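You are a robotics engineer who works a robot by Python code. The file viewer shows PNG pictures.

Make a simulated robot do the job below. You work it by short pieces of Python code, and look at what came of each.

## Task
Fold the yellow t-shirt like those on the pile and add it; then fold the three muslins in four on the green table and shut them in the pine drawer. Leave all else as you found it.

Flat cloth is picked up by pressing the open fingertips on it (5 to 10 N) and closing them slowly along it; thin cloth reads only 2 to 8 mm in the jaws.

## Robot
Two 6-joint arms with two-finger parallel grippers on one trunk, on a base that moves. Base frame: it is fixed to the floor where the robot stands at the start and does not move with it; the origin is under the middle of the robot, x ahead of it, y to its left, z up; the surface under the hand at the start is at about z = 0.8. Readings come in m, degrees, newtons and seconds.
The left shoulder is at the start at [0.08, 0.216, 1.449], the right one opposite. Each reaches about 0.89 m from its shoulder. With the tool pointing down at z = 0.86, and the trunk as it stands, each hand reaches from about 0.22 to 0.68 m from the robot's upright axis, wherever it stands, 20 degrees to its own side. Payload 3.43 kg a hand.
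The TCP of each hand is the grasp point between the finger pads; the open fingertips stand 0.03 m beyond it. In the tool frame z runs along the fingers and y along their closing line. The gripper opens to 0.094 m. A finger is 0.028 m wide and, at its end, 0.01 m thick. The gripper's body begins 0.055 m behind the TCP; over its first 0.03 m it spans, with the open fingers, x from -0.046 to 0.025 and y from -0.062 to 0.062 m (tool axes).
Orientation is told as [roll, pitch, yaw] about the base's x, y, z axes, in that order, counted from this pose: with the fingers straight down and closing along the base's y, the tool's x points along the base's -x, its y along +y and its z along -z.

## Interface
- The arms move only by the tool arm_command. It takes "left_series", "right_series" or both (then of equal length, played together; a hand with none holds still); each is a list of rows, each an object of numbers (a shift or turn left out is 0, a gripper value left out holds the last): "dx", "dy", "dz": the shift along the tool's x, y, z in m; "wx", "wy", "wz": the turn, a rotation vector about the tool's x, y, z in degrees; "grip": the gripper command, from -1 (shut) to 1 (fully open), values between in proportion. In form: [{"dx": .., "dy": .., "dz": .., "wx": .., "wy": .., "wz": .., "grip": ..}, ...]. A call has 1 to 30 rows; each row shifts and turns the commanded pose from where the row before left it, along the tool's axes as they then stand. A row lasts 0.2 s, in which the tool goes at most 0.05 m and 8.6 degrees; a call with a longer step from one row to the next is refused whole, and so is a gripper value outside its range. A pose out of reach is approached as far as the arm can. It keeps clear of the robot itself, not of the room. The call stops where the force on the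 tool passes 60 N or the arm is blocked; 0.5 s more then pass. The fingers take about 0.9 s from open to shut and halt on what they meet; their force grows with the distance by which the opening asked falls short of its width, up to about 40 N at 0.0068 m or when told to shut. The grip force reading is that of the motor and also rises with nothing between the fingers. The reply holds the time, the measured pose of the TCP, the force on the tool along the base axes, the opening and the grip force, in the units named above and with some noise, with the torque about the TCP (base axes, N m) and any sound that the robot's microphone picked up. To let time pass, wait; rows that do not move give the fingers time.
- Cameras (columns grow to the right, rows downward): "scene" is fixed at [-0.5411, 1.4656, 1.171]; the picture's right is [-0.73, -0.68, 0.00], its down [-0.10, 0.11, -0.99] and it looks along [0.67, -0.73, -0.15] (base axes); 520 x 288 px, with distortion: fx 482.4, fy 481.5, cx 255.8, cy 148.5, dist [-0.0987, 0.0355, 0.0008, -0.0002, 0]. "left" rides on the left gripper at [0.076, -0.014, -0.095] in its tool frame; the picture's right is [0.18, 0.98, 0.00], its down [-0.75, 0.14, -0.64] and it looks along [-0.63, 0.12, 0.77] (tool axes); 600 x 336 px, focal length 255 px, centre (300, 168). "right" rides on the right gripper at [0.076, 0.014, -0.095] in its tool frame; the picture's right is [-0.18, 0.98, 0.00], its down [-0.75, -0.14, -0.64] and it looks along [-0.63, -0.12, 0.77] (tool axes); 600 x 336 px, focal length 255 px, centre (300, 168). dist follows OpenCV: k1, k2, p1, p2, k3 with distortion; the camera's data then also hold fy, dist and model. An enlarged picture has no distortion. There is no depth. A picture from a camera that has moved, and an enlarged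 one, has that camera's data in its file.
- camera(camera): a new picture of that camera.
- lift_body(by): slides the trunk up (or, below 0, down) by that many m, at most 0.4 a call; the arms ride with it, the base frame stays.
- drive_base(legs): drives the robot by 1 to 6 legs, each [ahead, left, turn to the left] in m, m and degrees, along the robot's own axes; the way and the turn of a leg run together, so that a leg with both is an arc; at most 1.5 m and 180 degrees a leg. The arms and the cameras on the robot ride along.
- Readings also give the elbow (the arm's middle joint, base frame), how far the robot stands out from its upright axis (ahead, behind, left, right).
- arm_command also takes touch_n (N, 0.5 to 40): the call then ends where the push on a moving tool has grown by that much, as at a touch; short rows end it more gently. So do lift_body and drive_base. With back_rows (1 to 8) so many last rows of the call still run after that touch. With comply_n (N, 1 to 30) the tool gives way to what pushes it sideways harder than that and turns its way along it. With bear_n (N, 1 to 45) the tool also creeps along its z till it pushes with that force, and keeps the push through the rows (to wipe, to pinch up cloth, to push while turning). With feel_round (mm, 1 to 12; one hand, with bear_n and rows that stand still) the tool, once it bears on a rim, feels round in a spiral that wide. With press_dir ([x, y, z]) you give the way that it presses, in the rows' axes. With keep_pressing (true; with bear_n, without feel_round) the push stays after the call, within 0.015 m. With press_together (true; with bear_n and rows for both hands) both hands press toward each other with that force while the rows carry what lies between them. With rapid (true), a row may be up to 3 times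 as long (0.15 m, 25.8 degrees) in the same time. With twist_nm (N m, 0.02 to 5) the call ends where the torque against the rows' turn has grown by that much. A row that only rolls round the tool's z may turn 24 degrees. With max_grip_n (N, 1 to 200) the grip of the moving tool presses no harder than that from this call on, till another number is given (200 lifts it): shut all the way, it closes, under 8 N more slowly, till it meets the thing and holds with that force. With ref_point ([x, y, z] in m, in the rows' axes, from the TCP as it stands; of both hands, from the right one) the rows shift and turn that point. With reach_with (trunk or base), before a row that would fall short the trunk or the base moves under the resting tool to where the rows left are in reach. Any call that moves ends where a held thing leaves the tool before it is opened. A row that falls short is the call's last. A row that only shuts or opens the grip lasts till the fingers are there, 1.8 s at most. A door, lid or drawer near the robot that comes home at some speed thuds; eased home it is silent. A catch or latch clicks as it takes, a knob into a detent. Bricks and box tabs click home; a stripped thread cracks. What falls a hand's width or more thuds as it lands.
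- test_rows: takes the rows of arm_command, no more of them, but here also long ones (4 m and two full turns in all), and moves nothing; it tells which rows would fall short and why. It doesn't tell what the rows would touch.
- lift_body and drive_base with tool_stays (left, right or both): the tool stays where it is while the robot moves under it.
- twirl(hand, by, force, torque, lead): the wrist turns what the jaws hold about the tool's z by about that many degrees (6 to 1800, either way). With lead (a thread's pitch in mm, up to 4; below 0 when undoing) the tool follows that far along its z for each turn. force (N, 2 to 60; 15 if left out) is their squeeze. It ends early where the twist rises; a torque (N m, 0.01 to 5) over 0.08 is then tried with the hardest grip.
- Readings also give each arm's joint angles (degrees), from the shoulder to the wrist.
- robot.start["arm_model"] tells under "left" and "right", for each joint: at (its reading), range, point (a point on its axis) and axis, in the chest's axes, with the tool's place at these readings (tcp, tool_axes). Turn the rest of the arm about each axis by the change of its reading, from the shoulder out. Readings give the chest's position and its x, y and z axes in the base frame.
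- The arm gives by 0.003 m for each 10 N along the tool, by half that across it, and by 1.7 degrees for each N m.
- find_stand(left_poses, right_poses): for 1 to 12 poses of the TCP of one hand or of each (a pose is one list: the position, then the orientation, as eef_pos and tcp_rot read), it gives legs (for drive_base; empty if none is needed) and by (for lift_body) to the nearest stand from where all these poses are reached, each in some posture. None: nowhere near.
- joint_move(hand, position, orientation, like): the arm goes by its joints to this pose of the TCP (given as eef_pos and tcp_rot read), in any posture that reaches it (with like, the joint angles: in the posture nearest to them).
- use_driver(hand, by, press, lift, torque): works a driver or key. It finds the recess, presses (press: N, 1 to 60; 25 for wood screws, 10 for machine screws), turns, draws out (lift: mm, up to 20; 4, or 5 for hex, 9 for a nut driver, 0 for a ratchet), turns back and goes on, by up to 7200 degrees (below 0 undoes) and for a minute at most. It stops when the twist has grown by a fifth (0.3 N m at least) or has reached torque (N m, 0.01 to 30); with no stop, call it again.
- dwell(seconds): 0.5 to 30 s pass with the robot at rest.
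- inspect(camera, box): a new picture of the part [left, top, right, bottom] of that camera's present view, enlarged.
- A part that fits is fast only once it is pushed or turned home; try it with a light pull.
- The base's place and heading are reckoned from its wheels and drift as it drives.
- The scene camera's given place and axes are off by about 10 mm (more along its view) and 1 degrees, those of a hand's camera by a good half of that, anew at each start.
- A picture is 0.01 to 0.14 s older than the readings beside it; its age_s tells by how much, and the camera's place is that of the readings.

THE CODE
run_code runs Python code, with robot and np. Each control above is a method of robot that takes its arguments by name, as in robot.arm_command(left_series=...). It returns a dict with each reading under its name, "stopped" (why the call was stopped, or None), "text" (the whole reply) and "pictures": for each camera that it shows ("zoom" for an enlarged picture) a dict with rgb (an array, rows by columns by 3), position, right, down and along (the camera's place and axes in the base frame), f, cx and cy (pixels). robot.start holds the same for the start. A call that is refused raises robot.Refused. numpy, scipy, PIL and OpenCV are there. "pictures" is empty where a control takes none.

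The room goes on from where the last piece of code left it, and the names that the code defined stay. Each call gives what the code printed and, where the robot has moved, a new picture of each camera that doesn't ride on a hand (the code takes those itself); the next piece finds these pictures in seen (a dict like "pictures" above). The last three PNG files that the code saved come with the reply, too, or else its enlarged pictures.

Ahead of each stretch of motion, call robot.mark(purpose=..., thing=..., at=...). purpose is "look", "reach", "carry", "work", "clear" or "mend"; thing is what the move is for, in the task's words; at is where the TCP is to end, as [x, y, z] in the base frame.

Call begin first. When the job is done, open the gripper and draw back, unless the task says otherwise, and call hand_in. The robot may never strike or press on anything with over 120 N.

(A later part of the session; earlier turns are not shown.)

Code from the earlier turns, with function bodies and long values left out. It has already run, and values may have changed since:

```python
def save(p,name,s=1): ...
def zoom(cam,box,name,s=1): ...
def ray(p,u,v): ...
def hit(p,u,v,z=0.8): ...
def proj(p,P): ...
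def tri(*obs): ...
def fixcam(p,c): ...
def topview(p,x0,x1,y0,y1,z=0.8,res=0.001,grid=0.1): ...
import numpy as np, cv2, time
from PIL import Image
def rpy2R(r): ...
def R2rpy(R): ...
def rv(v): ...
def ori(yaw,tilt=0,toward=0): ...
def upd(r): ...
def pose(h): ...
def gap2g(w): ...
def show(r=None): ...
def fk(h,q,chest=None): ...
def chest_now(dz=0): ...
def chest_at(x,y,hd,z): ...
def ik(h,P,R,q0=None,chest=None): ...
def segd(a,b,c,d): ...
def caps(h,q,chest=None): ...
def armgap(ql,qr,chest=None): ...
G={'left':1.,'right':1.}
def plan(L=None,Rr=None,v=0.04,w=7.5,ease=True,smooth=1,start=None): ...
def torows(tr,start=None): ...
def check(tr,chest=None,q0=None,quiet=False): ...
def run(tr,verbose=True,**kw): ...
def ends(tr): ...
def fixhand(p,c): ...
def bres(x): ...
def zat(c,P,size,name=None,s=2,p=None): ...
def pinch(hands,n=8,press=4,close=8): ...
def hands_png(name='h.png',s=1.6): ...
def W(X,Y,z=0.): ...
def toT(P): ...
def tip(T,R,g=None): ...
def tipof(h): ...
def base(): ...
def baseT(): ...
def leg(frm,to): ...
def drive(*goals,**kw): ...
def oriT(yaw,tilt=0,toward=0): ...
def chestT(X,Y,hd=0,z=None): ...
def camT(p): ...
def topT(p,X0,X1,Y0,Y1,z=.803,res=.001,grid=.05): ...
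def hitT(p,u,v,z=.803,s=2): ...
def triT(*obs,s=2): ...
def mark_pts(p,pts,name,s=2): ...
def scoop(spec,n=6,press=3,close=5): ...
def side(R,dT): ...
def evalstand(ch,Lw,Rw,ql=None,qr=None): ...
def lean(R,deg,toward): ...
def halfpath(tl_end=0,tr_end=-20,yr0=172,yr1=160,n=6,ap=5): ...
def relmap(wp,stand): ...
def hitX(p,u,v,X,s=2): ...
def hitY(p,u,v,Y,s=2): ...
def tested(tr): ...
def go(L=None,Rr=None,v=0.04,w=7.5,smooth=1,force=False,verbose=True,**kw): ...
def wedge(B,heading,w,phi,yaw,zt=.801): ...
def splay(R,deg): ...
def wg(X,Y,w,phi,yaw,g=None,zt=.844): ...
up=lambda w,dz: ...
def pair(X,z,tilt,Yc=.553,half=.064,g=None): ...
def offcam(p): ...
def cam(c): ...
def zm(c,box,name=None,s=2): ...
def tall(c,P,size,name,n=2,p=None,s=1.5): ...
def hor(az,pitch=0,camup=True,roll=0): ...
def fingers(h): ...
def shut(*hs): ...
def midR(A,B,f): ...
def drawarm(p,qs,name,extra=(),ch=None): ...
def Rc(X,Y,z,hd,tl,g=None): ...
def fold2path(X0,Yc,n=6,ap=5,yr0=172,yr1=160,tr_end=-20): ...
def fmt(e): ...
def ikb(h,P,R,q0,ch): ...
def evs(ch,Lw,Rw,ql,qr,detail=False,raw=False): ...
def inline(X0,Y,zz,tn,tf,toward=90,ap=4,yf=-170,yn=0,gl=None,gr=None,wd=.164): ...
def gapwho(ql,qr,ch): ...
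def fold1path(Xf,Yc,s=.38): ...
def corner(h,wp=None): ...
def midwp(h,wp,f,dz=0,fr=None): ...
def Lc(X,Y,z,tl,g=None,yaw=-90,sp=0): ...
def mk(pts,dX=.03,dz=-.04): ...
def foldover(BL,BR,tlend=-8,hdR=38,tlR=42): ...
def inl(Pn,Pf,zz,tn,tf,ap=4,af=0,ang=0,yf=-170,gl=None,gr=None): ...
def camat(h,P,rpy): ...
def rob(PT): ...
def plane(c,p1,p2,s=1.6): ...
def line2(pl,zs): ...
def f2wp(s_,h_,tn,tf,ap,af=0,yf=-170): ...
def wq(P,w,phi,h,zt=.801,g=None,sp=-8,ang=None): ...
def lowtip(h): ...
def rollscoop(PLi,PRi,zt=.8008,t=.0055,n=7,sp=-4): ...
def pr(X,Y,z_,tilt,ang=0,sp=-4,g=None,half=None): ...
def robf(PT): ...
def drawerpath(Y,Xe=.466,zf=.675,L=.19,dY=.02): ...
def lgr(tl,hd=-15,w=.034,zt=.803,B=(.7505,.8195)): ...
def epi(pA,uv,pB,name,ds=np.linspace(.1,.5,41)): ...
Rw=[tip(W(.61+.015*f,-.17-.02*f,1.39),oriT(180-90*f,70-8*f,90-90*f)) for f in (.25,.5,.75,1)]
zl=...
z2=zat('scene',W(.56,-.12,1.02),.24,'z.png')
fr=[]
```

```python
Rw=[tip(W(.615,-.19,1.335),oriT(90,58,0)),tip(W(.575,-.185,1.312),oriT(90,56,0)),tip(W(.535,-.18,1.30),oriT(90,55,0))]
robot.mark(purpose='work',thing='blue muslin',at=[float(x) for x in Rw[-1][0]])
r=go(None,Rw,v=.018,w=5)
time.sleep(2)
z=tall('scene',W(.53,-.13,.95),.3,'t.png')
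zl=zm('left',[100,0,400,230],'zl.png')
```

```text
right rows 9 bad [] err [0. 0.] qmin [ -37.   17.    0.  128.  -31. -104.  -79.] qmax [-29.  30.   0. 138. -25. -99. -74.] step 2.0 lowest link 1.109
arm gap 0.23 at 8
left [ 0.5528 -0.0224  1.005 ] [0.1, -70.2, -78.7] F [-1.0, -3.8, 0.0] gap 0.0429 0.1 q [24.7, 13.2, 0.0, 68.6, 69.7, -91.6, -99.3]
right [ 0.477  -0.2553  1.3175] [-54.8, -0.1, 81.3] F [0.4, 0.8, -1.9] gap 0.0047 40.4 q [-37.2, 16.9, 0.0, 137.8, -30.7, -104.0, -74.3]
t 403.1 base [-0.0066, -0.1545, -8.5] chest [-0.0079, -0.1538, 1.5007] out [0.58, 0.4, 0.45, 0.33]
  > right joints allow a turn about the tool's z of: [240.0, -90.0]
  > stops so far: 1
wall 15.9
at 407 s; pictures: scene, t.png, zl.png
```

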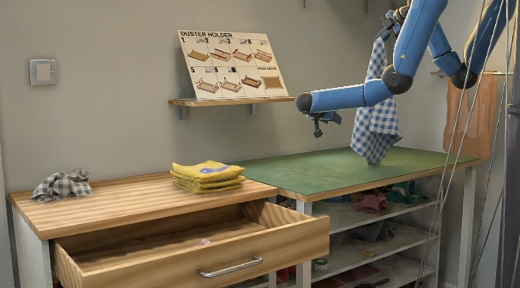

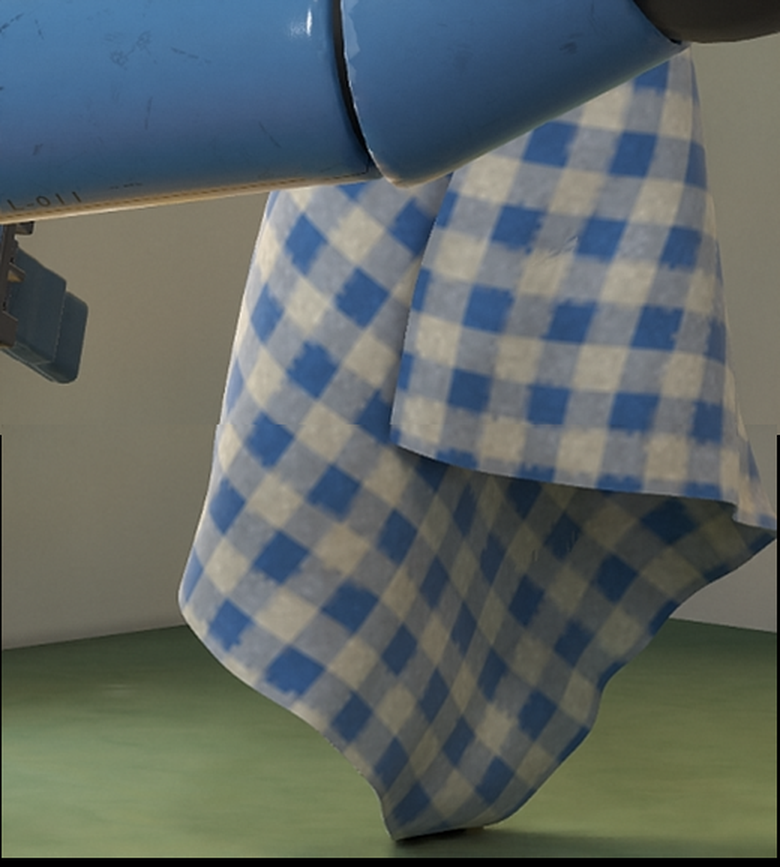

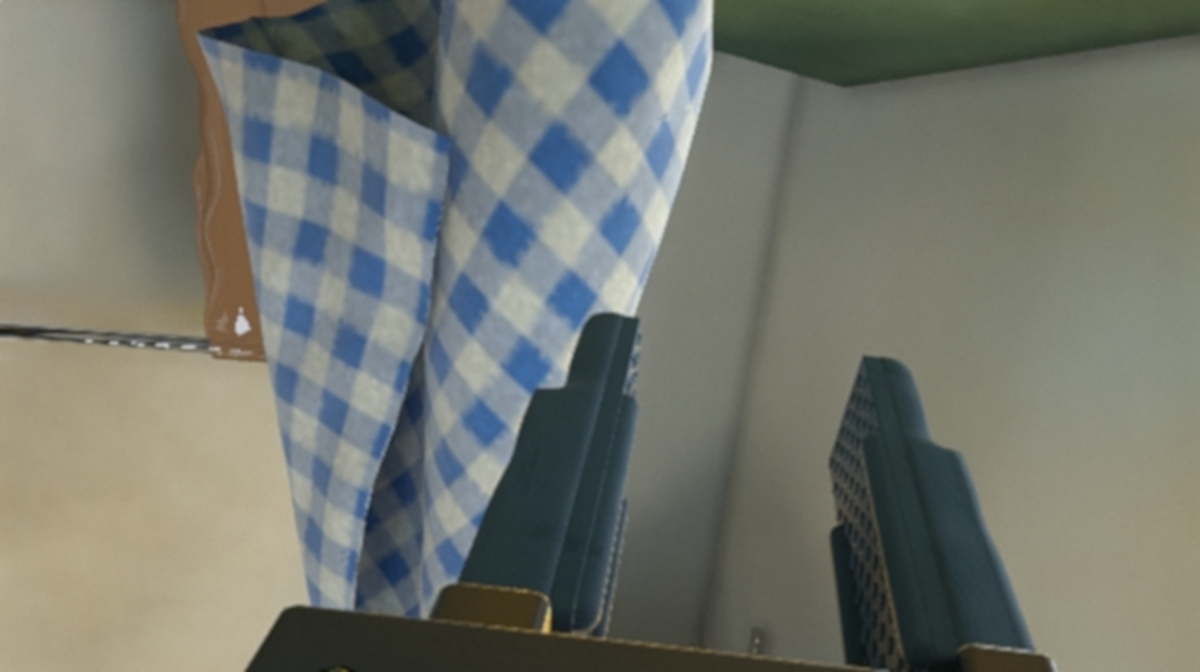

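```python
z2=zat('scene',W(*hitX(z,400*2/1.5,410*2/1.5,.51)),.2,'z.png'); zl=zm('left',[130,0,300,150],'zl.png')
```

```text
at 411 s; pictures: z.png, zl.png
```

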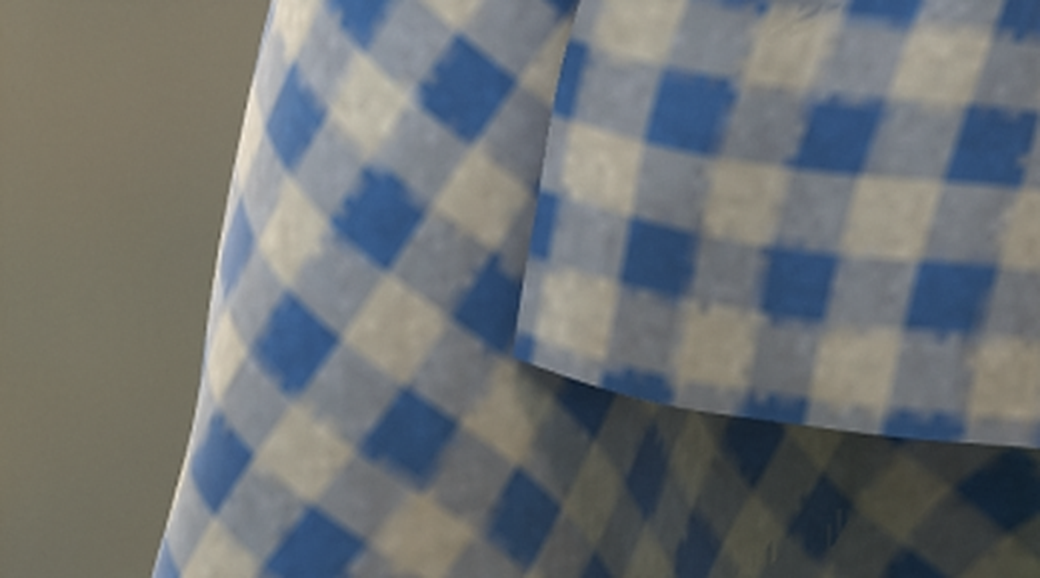

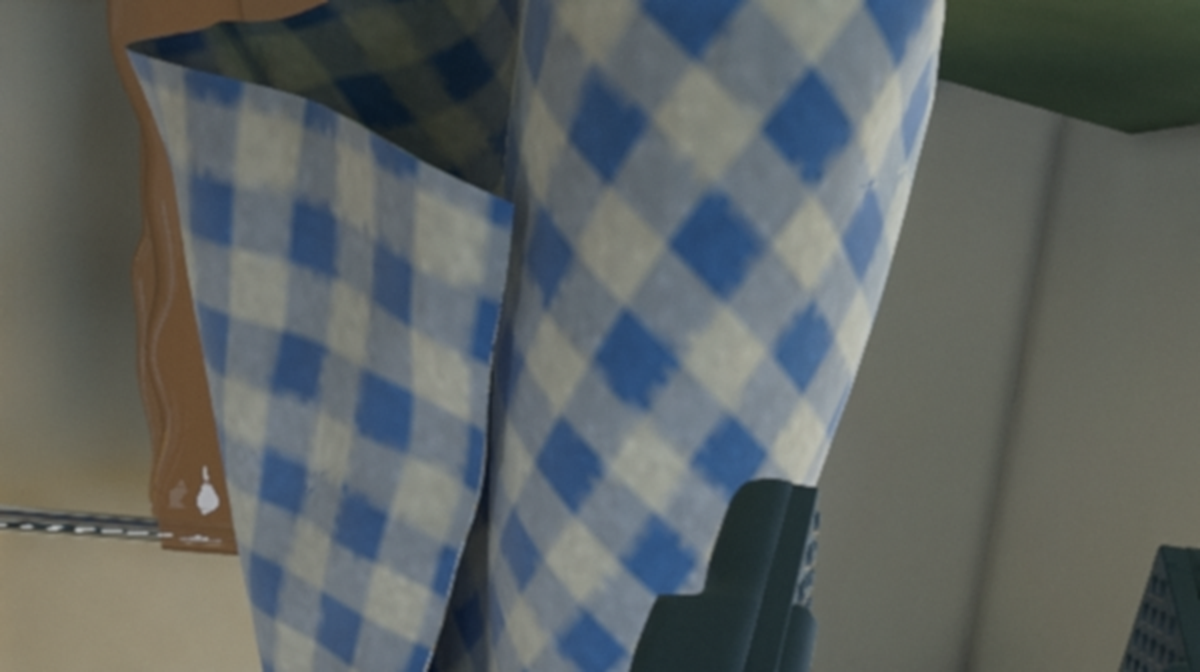

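```python
for nm,s_,r_ in [('D',(514,357),(513,205)),('hem1',(640,397),(395,147)),('hem2',(778,421),(320,103)),('hem3',(925,438),(213,74)),('edge1',(534,225),(500,330)),('edge2',(560,80),(487,455)),('flap sq',(660,258),(395,285)),
  ('pan a',(492,305),(549,255)),('pan b',(378,218),(636,358)),('pan c',(466,86),(568,463)),('pan d',(410,437),(607,123)),('pan e',(293,340),(718,244)),('pan f',(523,517),(535,30))]:
    X,e=triT((z2,)+s_,(zl,)+r_); print(nm,X.round(3),e)
```

```text
D [ 0.507 -0.102  0.951] [0.0012 0.0012]
hem1 [ 0.486 -0.114  0.944] [0.0014 0.0014]
hem2 [ 0.471 -0.137  0.938] [0.0007 0.0007]
hem3 [ 0.45  -0.155  0.936] [0.001 0.001]
edge1 [ 0.506 -0.105  0.976] [0.0005 0.0005]
edge2 [ 0.504 -0.11   1.004] [0.0001 0.0001]
flap sq [ 0.486 -0.118  0.971] [0.001 0.001]
pan a [ 0.515 -0.103  0.96 ] [0.0005 0.0005]
pan b [ 0.531 -0.089  0.977] [0.0004 0.0004]
pan c [ 0.52  -0.101  1.002] [0.0001 0.0001]
pan d [ 0.523 -0.09   0.934] [0.0006 0.0006]
pan e [ 0.544 -0.079  0.952] [0.0004 0.0004]
pan f [ 0.511 -0.11   0.918] [0.0011 0.0011]
at 411 s; pictures: none, as the robot has not moved
```

```python
zl=zm('left',[140,70,310,225],'zl.png')
z3=tall('scene',W(.50,-.13,1.13),.3,'t.png')
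```

```text
at 416 s; pictures: zl.png, t.png
```

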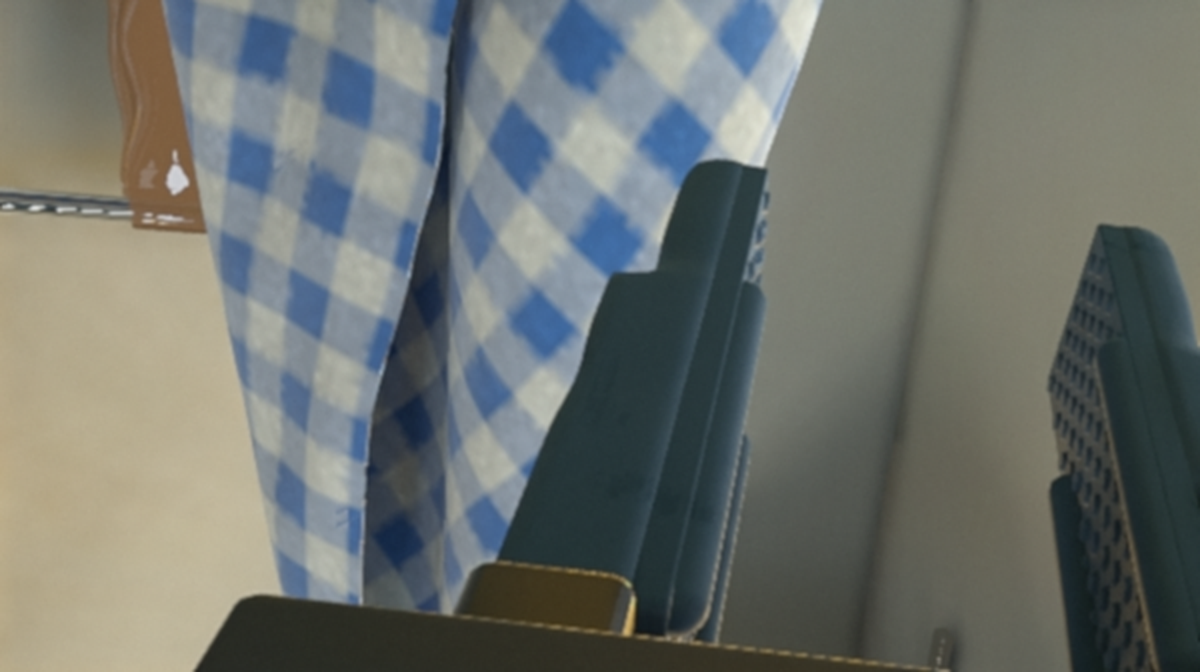

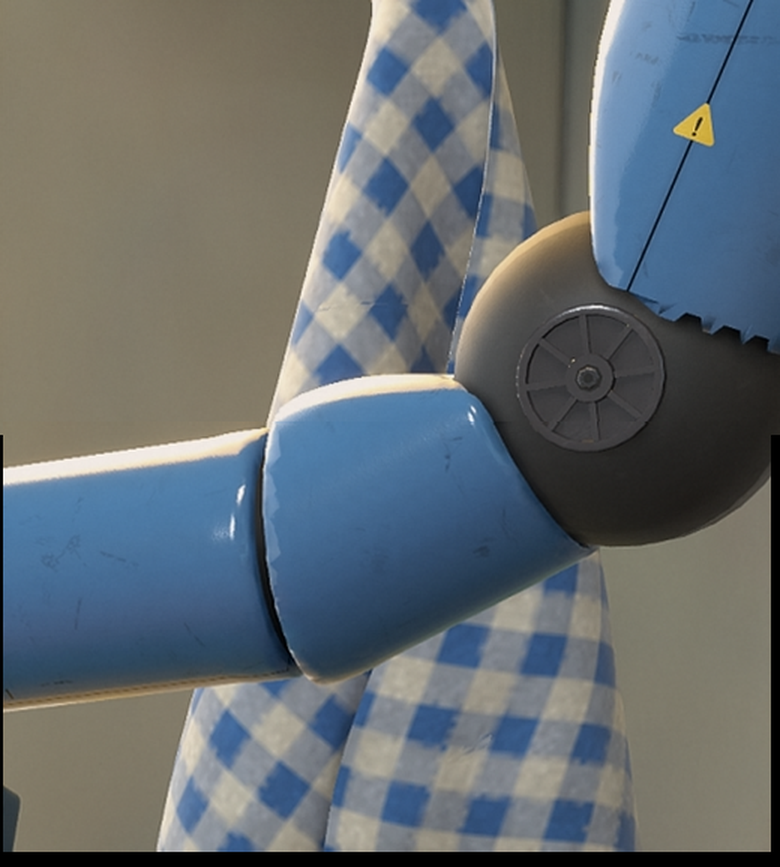

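```python
n_,o_=plane(z3,(370,672),(448,372),1.5)
for uv in [(412,250),(386,350),(367,440),(363,535)]:
    o,d=ray(zl,uv[0]/2,uv[1]/2); X=o+d*((o_-o)@n_)/(d@n_); XT=toT(X)
    u2={250:449,350:447,440:446,535:443}[uv[1]]
    print(XT.round(3),'panel silhouette',[hitY(zl,u2,uv[1],Y).round(3) for Y in (XT[1],XT[1]-.02)])
print('flap fold',[hitY(zl,250,420,Y).round(3) for Y in (-.18,-.21)])
```

```text
[ 0.497 -0.114  1.032] panel silhouette [array([ 0.506, -0.114,  1.031]), array([ 0.506, -0.134,  1.036])]
[ 0.492 -0.117  1.058] panel silhouette [array([ 0.506, -0.117,  1.057]), array([ 0.507, -0.137,  1.064])]
[ 0.488 -0.121  1.083] panel silhouette [array([ 0.506, -0.121,  1.083]), array([ 0.507, -0.141,  1.092])]
[ 0.487 -0.132  1.116] panel silhouette [array([ 0.507, -0.132,  1.116]), array([ 0.508, -0.152,  1.127])]
flap fold [array([ 0.456, -0.18 ,  1.102]), array([ 0.453, -0.21 ,  1.114])]
at 416 s; pictures: none, as the robot has not moved
```

```python
Rg=hor(-97,16,False); g1=gap2g(.03); d=toT(Rg[:,2]); T=np.array([.4755,-.151,1.097])
Lw=[tip(W(*(T-d*.10)),Rg,g1),tip(W(*(T-d*.05)),Rg,g1),tip(W(*T),Rg,g1)]
Rb=hor(-97,20,False); Ld=[tip(W(.478,-.139,1.035),Rg,g1),tip(W(.482,-.125,.962),Rb,g1)]
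tr=plan(Lw+Ld,None,.025,7); check(tr); print(tested(tr))
robot.mark(purpose='reach',thing='blue muslin, second corner',at=[float(x) for x in Ld[-1][0]])
r=go(Lw,None,v=.025,w=7)
a=cam('left'); save(a,'a.png',2)
```

```text
left rows 18 bad [] err [0. 0.] qmin [   2.    8.    0.   63.   68. -112. -107.] qmax [ 23.  13.   0.  91.  77. -95. -83.] step 5.0 lowest link 0.968
arm gap 0.162 at 10
every row is in reach
left rows 12 bad [] err [0. 0.] qmin [   1.    8.    0.   72.   70. -112.  -97.] qmax [ 23.  13.   0.  91.  77. -95. -83.] step 4.0 lowest link 1.018
arm gap 0.155 at 11
left [ 0.4548 -0.1934  1.1046] [-0.9, -73.8, -104.6] F [0.3, -4.7, 2.6] gap 0.032 0.1 q [1.3, 8.2, 0.0, 91.1, 75.1, -100.5, -83.1]
right [ 0.477  -0.2547  1.3173] [-54.8, -0.1, 81.3] F [-0.1, 0.3, -2.3] gap 0.0047 40.2 q [-37.3, 16.9, 0.0, 137.7, -30.8, -104.0, -74.2]
t 423.1 base [-0.0066, -0.1545, -8.5] chest [-0.0079, -0.1539, 1.5007] out [0.54, 0.4, 0.34, 0.33]
  > left joints allow a turn about the tool's z of: [80.0, -250.0]
  > stops so far: 1
wall 26.6
at 424 s; pictures: scene, a.png
```

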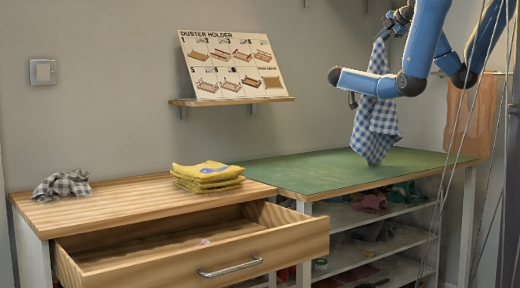

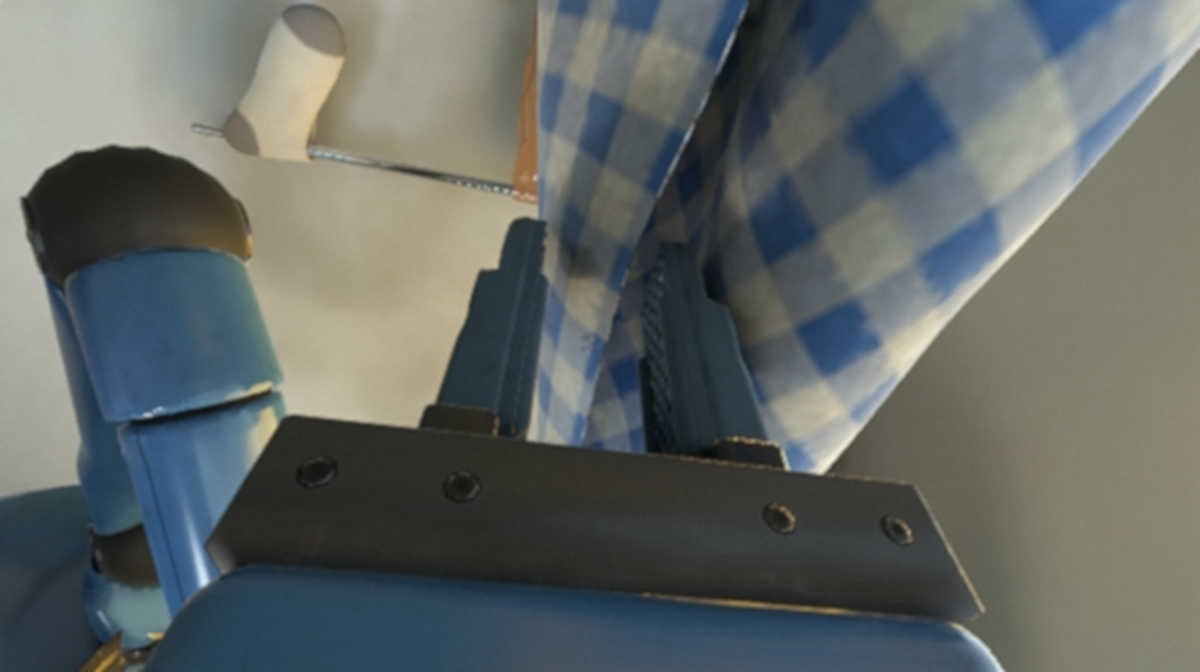

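```python
Ld=[tip(W(.478,-.141,1.035),Rg,g1),tip(W(.482,-.128,.966),Rb,g1)]
r=go(Ld,None,v=.018,w=6)
a=cam('left'); save(a,'a.png',2); zl=zm('left',[210,50,410,220],'zl.png')
z=zat('scene',W(.5,-.11,.95),.2,'z.png')
```

```text
left rows 9 bad [] err [0. 0.] qmin [   2.    8.    0.   64.   68. -100. -106.] qmax [  4.  13.   0.  88.  75. -95. -86.] step 3.0 lowest link 0.972
arm gap 0.169 at 0
left [ 0.4656 -0.1729  0.9758] [0.4, -70.4, -106.6] F [-0.5, -5.0, 2.6] gap 0.032 0.0 q [3.7, 13.1, 0.0, 63.2, 68.2, -95.8, -107.0]
right [ 0.477  -0.2546  1.3172] [-54.8, -0.1, 81.3] F [0.1, 0.1, -2.9] gap 0.0047 40.0 q [-37.3, 16.9, 0.0, 137.7, -30.8, -104.0, -74.2]
t 429.7 base [-0.0066, -0.1545, -8.5] chest [-0.0079, -0.1538, 1.5007] out [0.55, 0.4, 0.34, 0.33]
  > left joints allow a turn about the tool's z of: [60.0, -270.0]
  > stops so far: 1
wall 12.4
at 432 s; pictures: scene, a.png, zl.png, z.png
```

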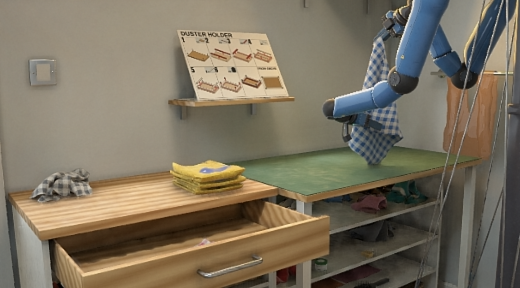

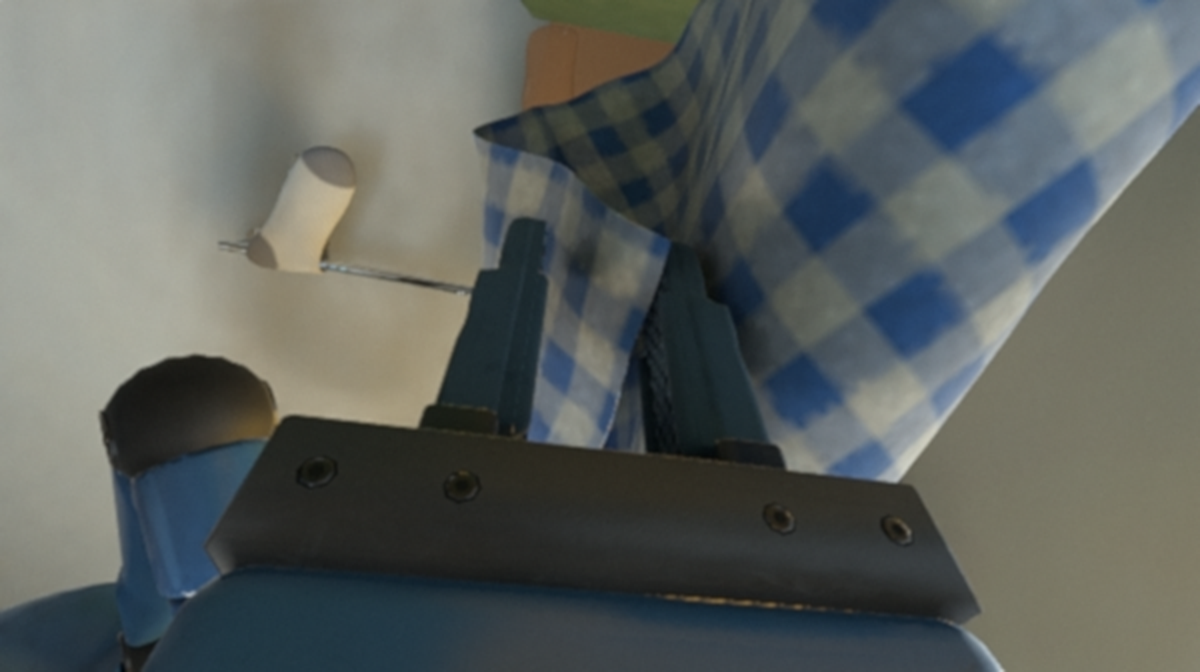

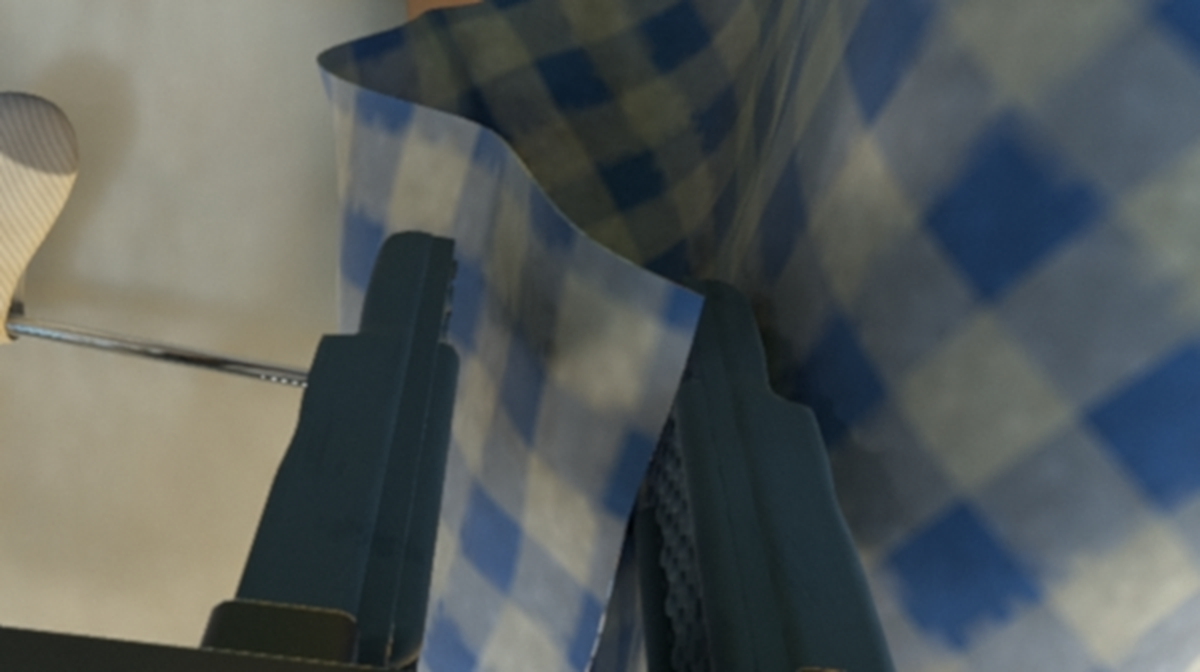

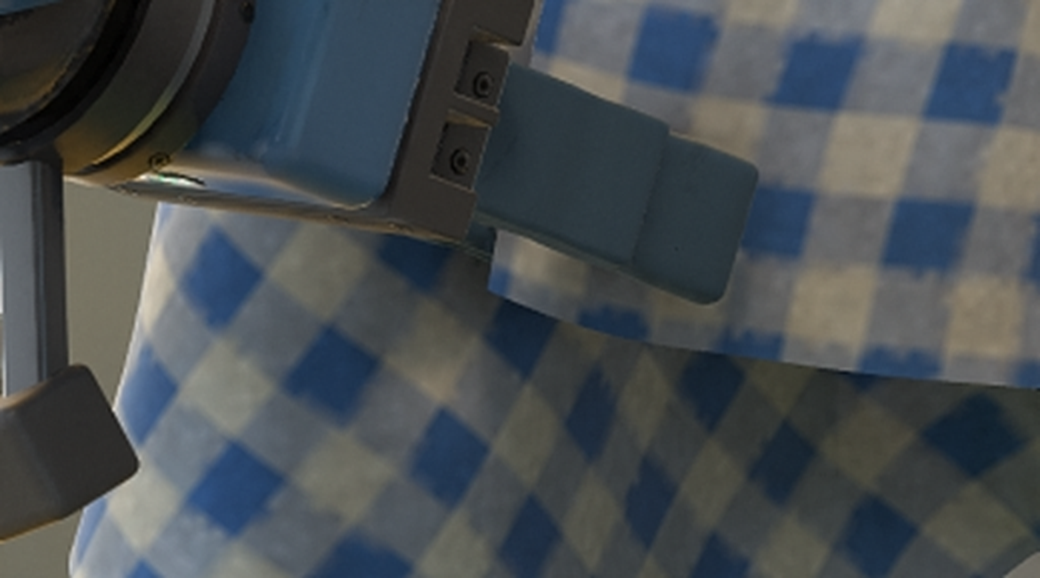

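```python
X,e=triT((zl,703,297),(z,488,290)); PL,RL=pose('left'); ct=RL.T@(W(*X)-PL); print(X,e,'in tool',ct.round(4))
mv=RL@np.array([np.clip(ct[0]-.013,0,.012),0,np.clip(ct[2]-.014,-.008,.008)]); print(mv)
r=run({'left':[(PL+mv*.5,RL,g1),(PL+mv,RL,gap2g(.02)),(PL+mv,RL,-1.),(PL+mv,RL,-1.)]}); G['left']=-1.
zl=zm('left',[230,80,400,240],'zl.png'); z=zat('scene',W(.5,-.11,.95),.2,'z.png')
```

```text
[ 0.4996 -0.0974  0.9516] [0.0005 0.0005] in tool [0.0245 0.0127 0.0036]
[ 0.0032  0.0109 -0.0081]
left [ 0.4686 -0.1619  0.9681] [1.0, -70.0, -107.1] F [0.1, -4.8, 2.1] gap 0.002 40.1 q [5.2, 13.8, 0.0, 60.9, 67.3, -96.3, -109.2]
right [ 0.4772 -0.2546  1.3171] [-54.8, -0.1, 81.3] F [0.1, 1.1, -2.5] gap 0.0047 40.2 q [-37.3, 16.9, 0.0, 137.7, -30.8, -104.0, -74.2]
t 436.7 base [-0.0066, -0.1545, -8.5] chest [-0.0076, -0.1538, 1.5007] out [0.55, 0.4, 0.34, 0.33]
  > left joints allow a turn about the tool's z of: [60.0, -280.0]
  > stops so far: 1
wall 23.7
at 438 s; pictures: scene, zl.png, z.png
```

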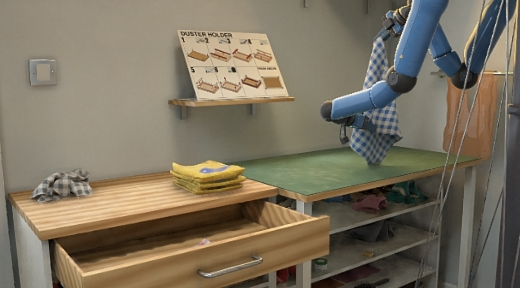

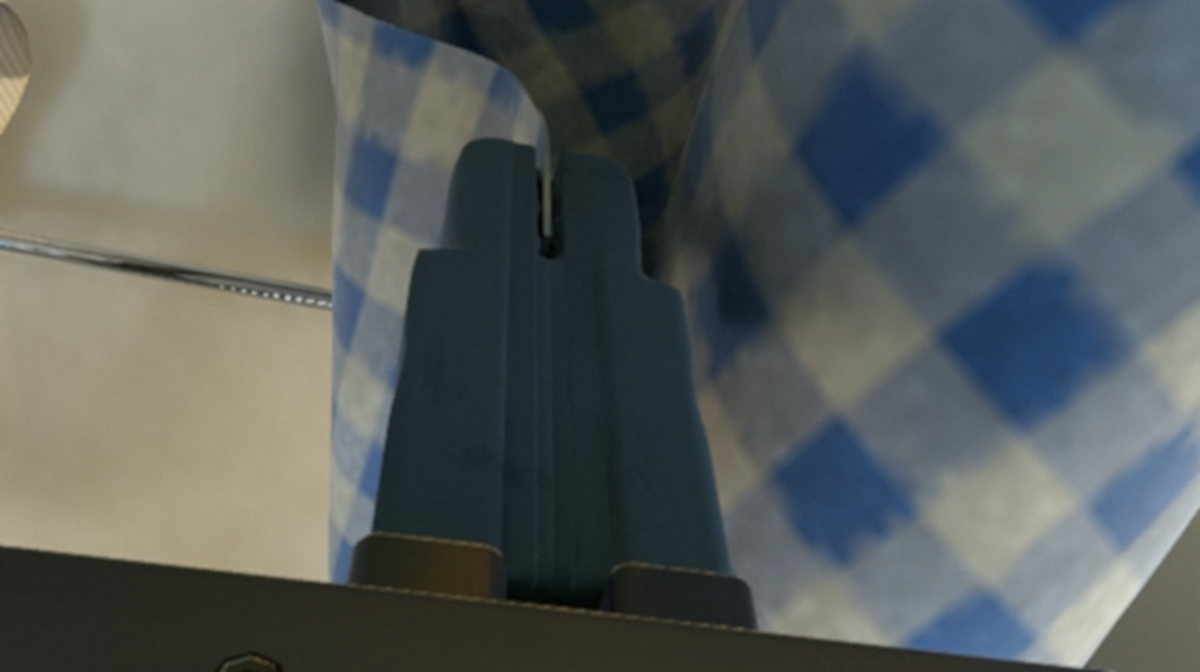

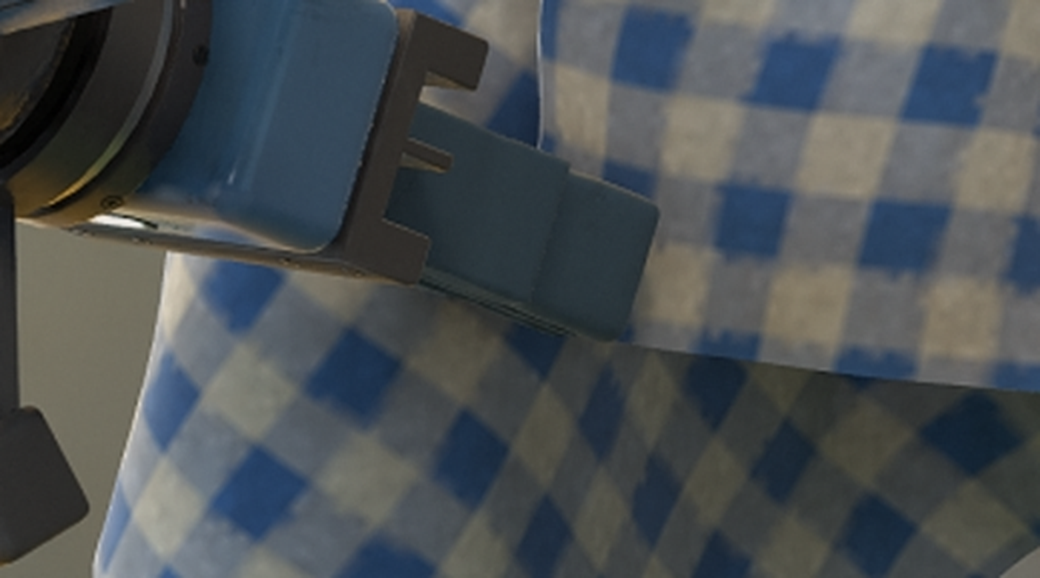

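```python
CO={'left':np.array([.013,0,.009]),'right':np.array([.003,0,.013])}
def Lc(X,Y,z,tl,g=None,yaw=-90,sp=0):
    R=splay(oriT(yaw,tl,0),sp); return (W(X,Y,z)-R@CO['left'],R,g)
def Rd(X,Y,z,tl,g=None,yaw=90,sp=15):
    R=splay(oriT(yaw,tl,0),sp); return (W(X,Y,z)-R@CO['right'],R,g)
Yc=-.19; HS=.184
Ls=Lc(.69,Yc+HS,1.232,40); Rs=Rd(.69,Yc-HS,1.232,40)
def cw(h,C,R): return (W(*C)-R@CO[h],R,None)
RL=pose('left')[1]; RR=pose('right')[1]
Lw=[cw('left',(.52,-.035,1.11),midR(RL,Ls[1],.45)),cw('left',(.60,-.01,1.21),midR(RL,Ls[1],.8)),Ls]
Rw=[cw('right',(.56,-.27,1.335),midR(RR,Rs[1],.2)),cw('right',(.62,-.35,1.285),midR(RR,Rs[1],.6)),Rs]
tr=plan(Lw,Rw,.025,6); print(np.round([np.linalg.norm(corner('left',l)-corner('right',r_)) for l,r_ in zip(tr['left'],tr['right'])],3))
robot.mark(purpose='work',thing='blue muslin',at=[float(x) for x in Ls[0]])
r=go(Lw,Rw,v=.025,w=6)
time.sleep(1)
a,b=hands_png()
z=tall('scene',W(.69,-.19,1.03),.5,'t.png')
```

```text
[0.357 0.347 0.339 0.333 0.329 0.327 0.326 0.324 0.324 0.328 0.336 0.345 0.351 0.356 0.361 0.366 0.368]
left rows 17 bad [] err [0. 0.] qmin [ -10.    6.    0.   72.   -7. -105. -103.] qmax [  6.  29.   0. 119.  64. -94. -79.] step 9.0 lowest link 0.994
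right rows 17 bad [] err [0. 0.] qmin [ -35.   18.    0.  105.  -29. -110.  -88.] qmax [ -7.  29.   0. 139. -16. -95. -76.] step 5.0 lowest link 1.111
arm gap 0.196 at 16
left [ 0.6739 -0.122   1.2384] [39.8, 0.1, -98.6] F [-2.2, -1.3, -1.6] gap 0.002 40.8 q [-10.3, 29.5, 0.0, 104.2, -6.6, -94.3, -82.7]
right [ 0.6181 -0.4676  1.2421] [-41.1, 11.4, 71.5] F [-0.2, 0.1, -2.3] gap 0.0047 39.7 q [-6.4, 28.7, 0.0, 105.1, -19.2, -94.9, -86.4]
t 442.6 base [-0.0066, -0.1545, -8.5] chest [-0.008, -0.1538, 1.5007] out [0.7, 0.4, 0.34, 0.33]
  > left joints allow a turn about the tool's z of: [90.0, -250.0]
  > right joints allow a turn about the tool's z of: [250.0, -80.0]
  > stops so far: 1
wall 15.3
at 446 s; pictures: scene, h.png, t.png
```

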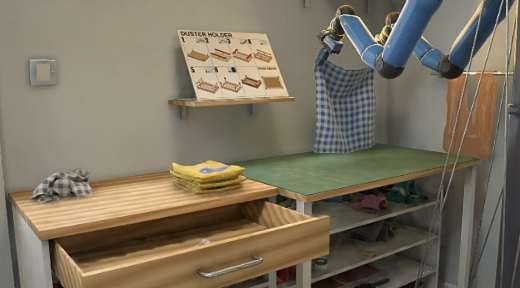

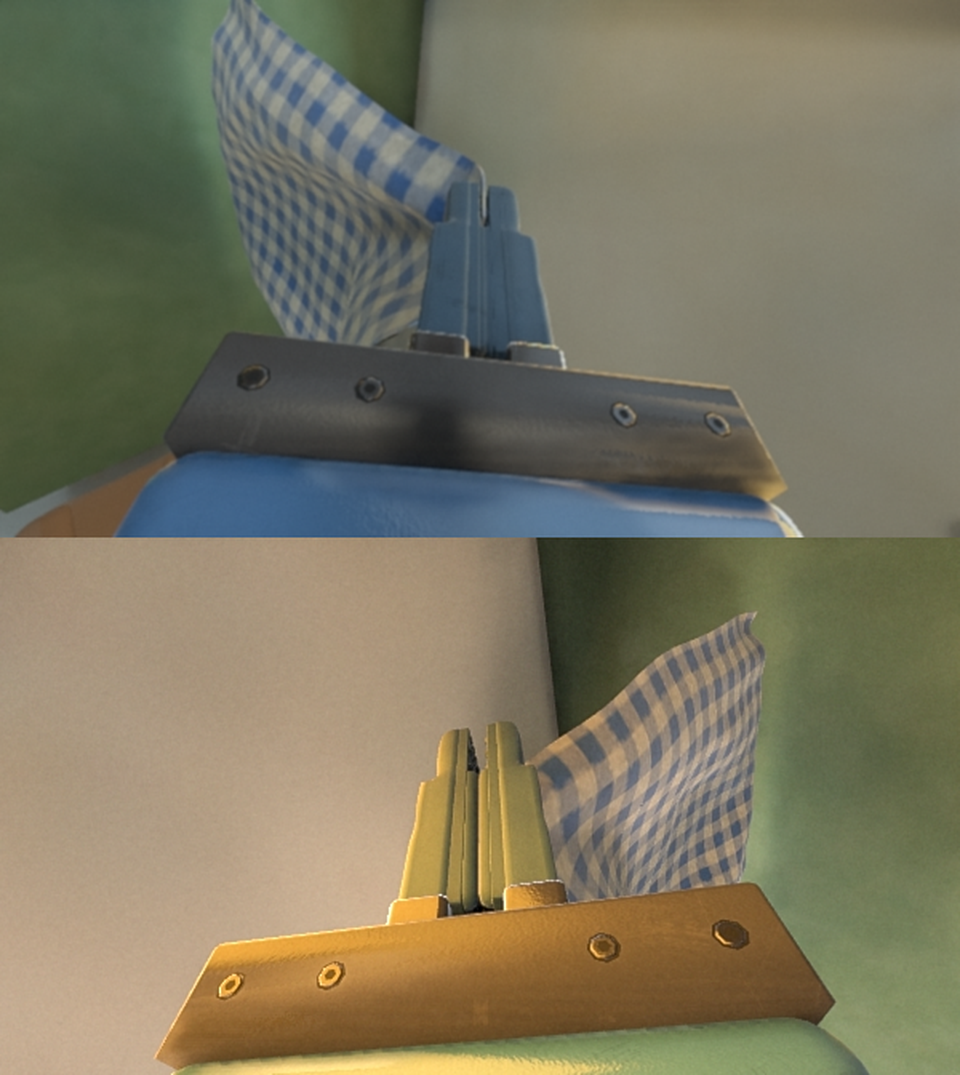

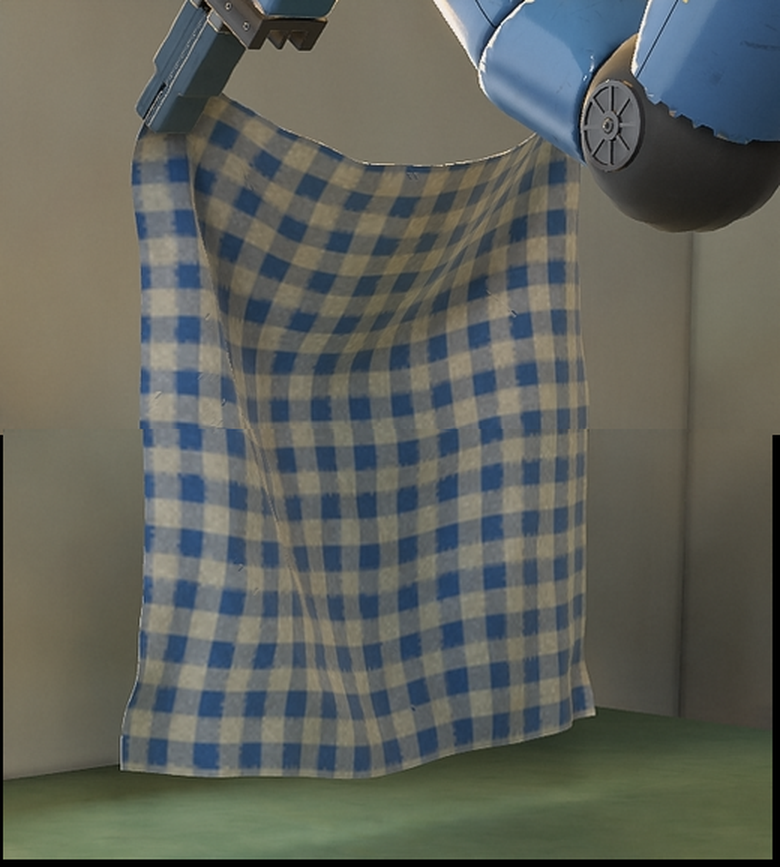

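```python
print('right bottom',triT((z,595*2/1.5,715*2/1.5),(b,755*2/1.6,(612-537.6)*2/1.6)))
print('left bottom',[hitX(z,120*2/1.5,769*2/1.5,X).round(3) for X in (.69,.71,.73)],'mid',[hitX(z,370*2/1.5,778*2/1.5,X).round(3) for X in (.66,.68,.70)])
print('sag',[hitX(z,420*2/1.5,166*2/1.5,X).round(3) for X in (.70,.73)])
HS=.189
def mk(pts): return [Lc(X,Yc+HS,z_,a_,sp=s_) for X,z_,a_,s_ in pts],[Rd(X,Yc-HS,z_-.008,a_,sp=15) for X,z_,a_,s_ in pts]
dwn=[(.687,1.205,36,3),(.635,1.18,33,6),(.545,1.155,32,10),(.45,1.128,31,13),(.38,1.07,28,13),(.335,1.02,22,10),(.295,.95,12,6)]
Lw,Rw=mk(dwn); tr=plan(Lw,Rw,.028,6); check(tr); print(tested(tr))
```

```text
right bottom (array([ 0.6962, -0.3855,  0.8461]), array([0.0034, 0.0034]))
left bottom [array([0.69 , 0.025, 0.854]), array([0.71 , 0.006, 0.85 ]), array([ 0.73 , -0.013,  0.846])] mid [array([ 0.66 , -0.146,  0.835]), array([ 0.68 , -0.168,  0.83 ]), array([ 0.7  , -0.19 ,  0.825])]
sag [array([ 0.7  , -0.223,  1.188]), array([ 0.73 , -0.257,  1.189])]
left rows 20 bad [] err [0. 0.] qmin [ -35.  -27.    0.  103.  -26. -104.  -82.] qmax [-11.  29.   0. 134.  -9. -89. -57.] step 4.0 lowest link 1.022
right rows 20 bad [] err [0. 0.] qmin [ -17.  -31.    0.  104.  -21. -100.  -87.] qmax [ -6.  27.   0. 138. -18. -86. -71.] step 5.0 lowest link 1.015
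arm gap 0.158 at 11
every row is in reach
at 450 s; pictures: scene
```

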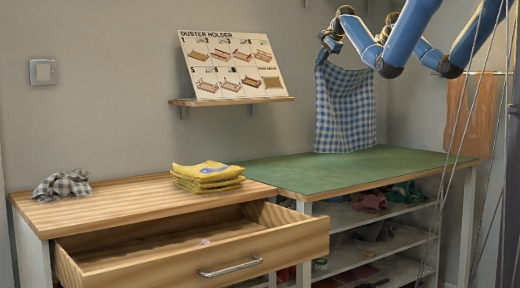

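```python
def mk(pts): return [Lc(X,Yc+HS,z_,a_,sp=s_) for X,z_,a_,s_ in pts],[Rd(X,Yc-HS,z_,a_,sp=15) for X,z_,a_,s_ in pts]
dwn=[(.687,1.21,36,3),(.635,1.18,33,6),(.545,1.153,32,10),(.45,1.126,31,13),(.38,1.07,28,13),(.335,1.02,22,10),(.298,.95,12,6)]
Lw,Rw=mk(dwn)
robot.mark(purpose='work',thing='blue muslin',at=[float(x) for x in Lw[-1][0]])
r=go(Lw,Rw,v=.028,w=6)
a,b=hands_png()
z=zat('scene',W(.45,-.19,.85),.6,'z.png')
ta=topT(a,.28,.68,-.5,.1,.802,.001); tb=topT(b,.28,.68,-.5,.1,.802,.001)
Image.fromarray(np.vstack([np.asarray(ta),np.asarray(tb)])).save('top.png')
```

```text
left rows 20 bad [] err [0. 0.] qmin [ -35.  -27.    0.  103.  -26. -104.  -82.] qmax [-11.  28.   0. 134.  -9. -89. -57.] step 4.0 lowest link 1.022
right rows 20 bad [] err [0. 0.] qmin [ -17.  -31.    0.  104.  -21. -102.  -87.] qmax [ -6.  27.   0. 139. -18. -87. -71.] step 5.0 lowest link 1.023
arm gap 0.158 at 11
left [ 0.2903 -0.0598  0.9576] [12.3, 5.7, -97.3] F [0.2, -1.3, 0.4] gap 0.002 40.3 q [-32.2, -27.3, 0.0, 123.1, -11.5, -88.6, -57.7]
right [ 0.2354 -0.4132  0.9627] [-12.5, 14.9, 77.9] F [-1.9, -0.2, -1.1] gap 0.0047 40.1 q [-17.4, -30.8, 0.0, 124.9, -18.2, -87.4, -70.9]
t 454.9 base [-0.0066, -0.1545, -8.5] chest [-0.0082, -0.1539, 1.5007] out [0.32, 0.4, 0.36, 0.33]
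  > left joints allow a turn about the tool's z of: [110.0, -230.0]
  > right joints allow a turn about the tool's z of: [240.0, -100.0]
  > stops so far: 1
wall 23.6
at 457 s; pictures: scene, h.png, z.png, top.png
```

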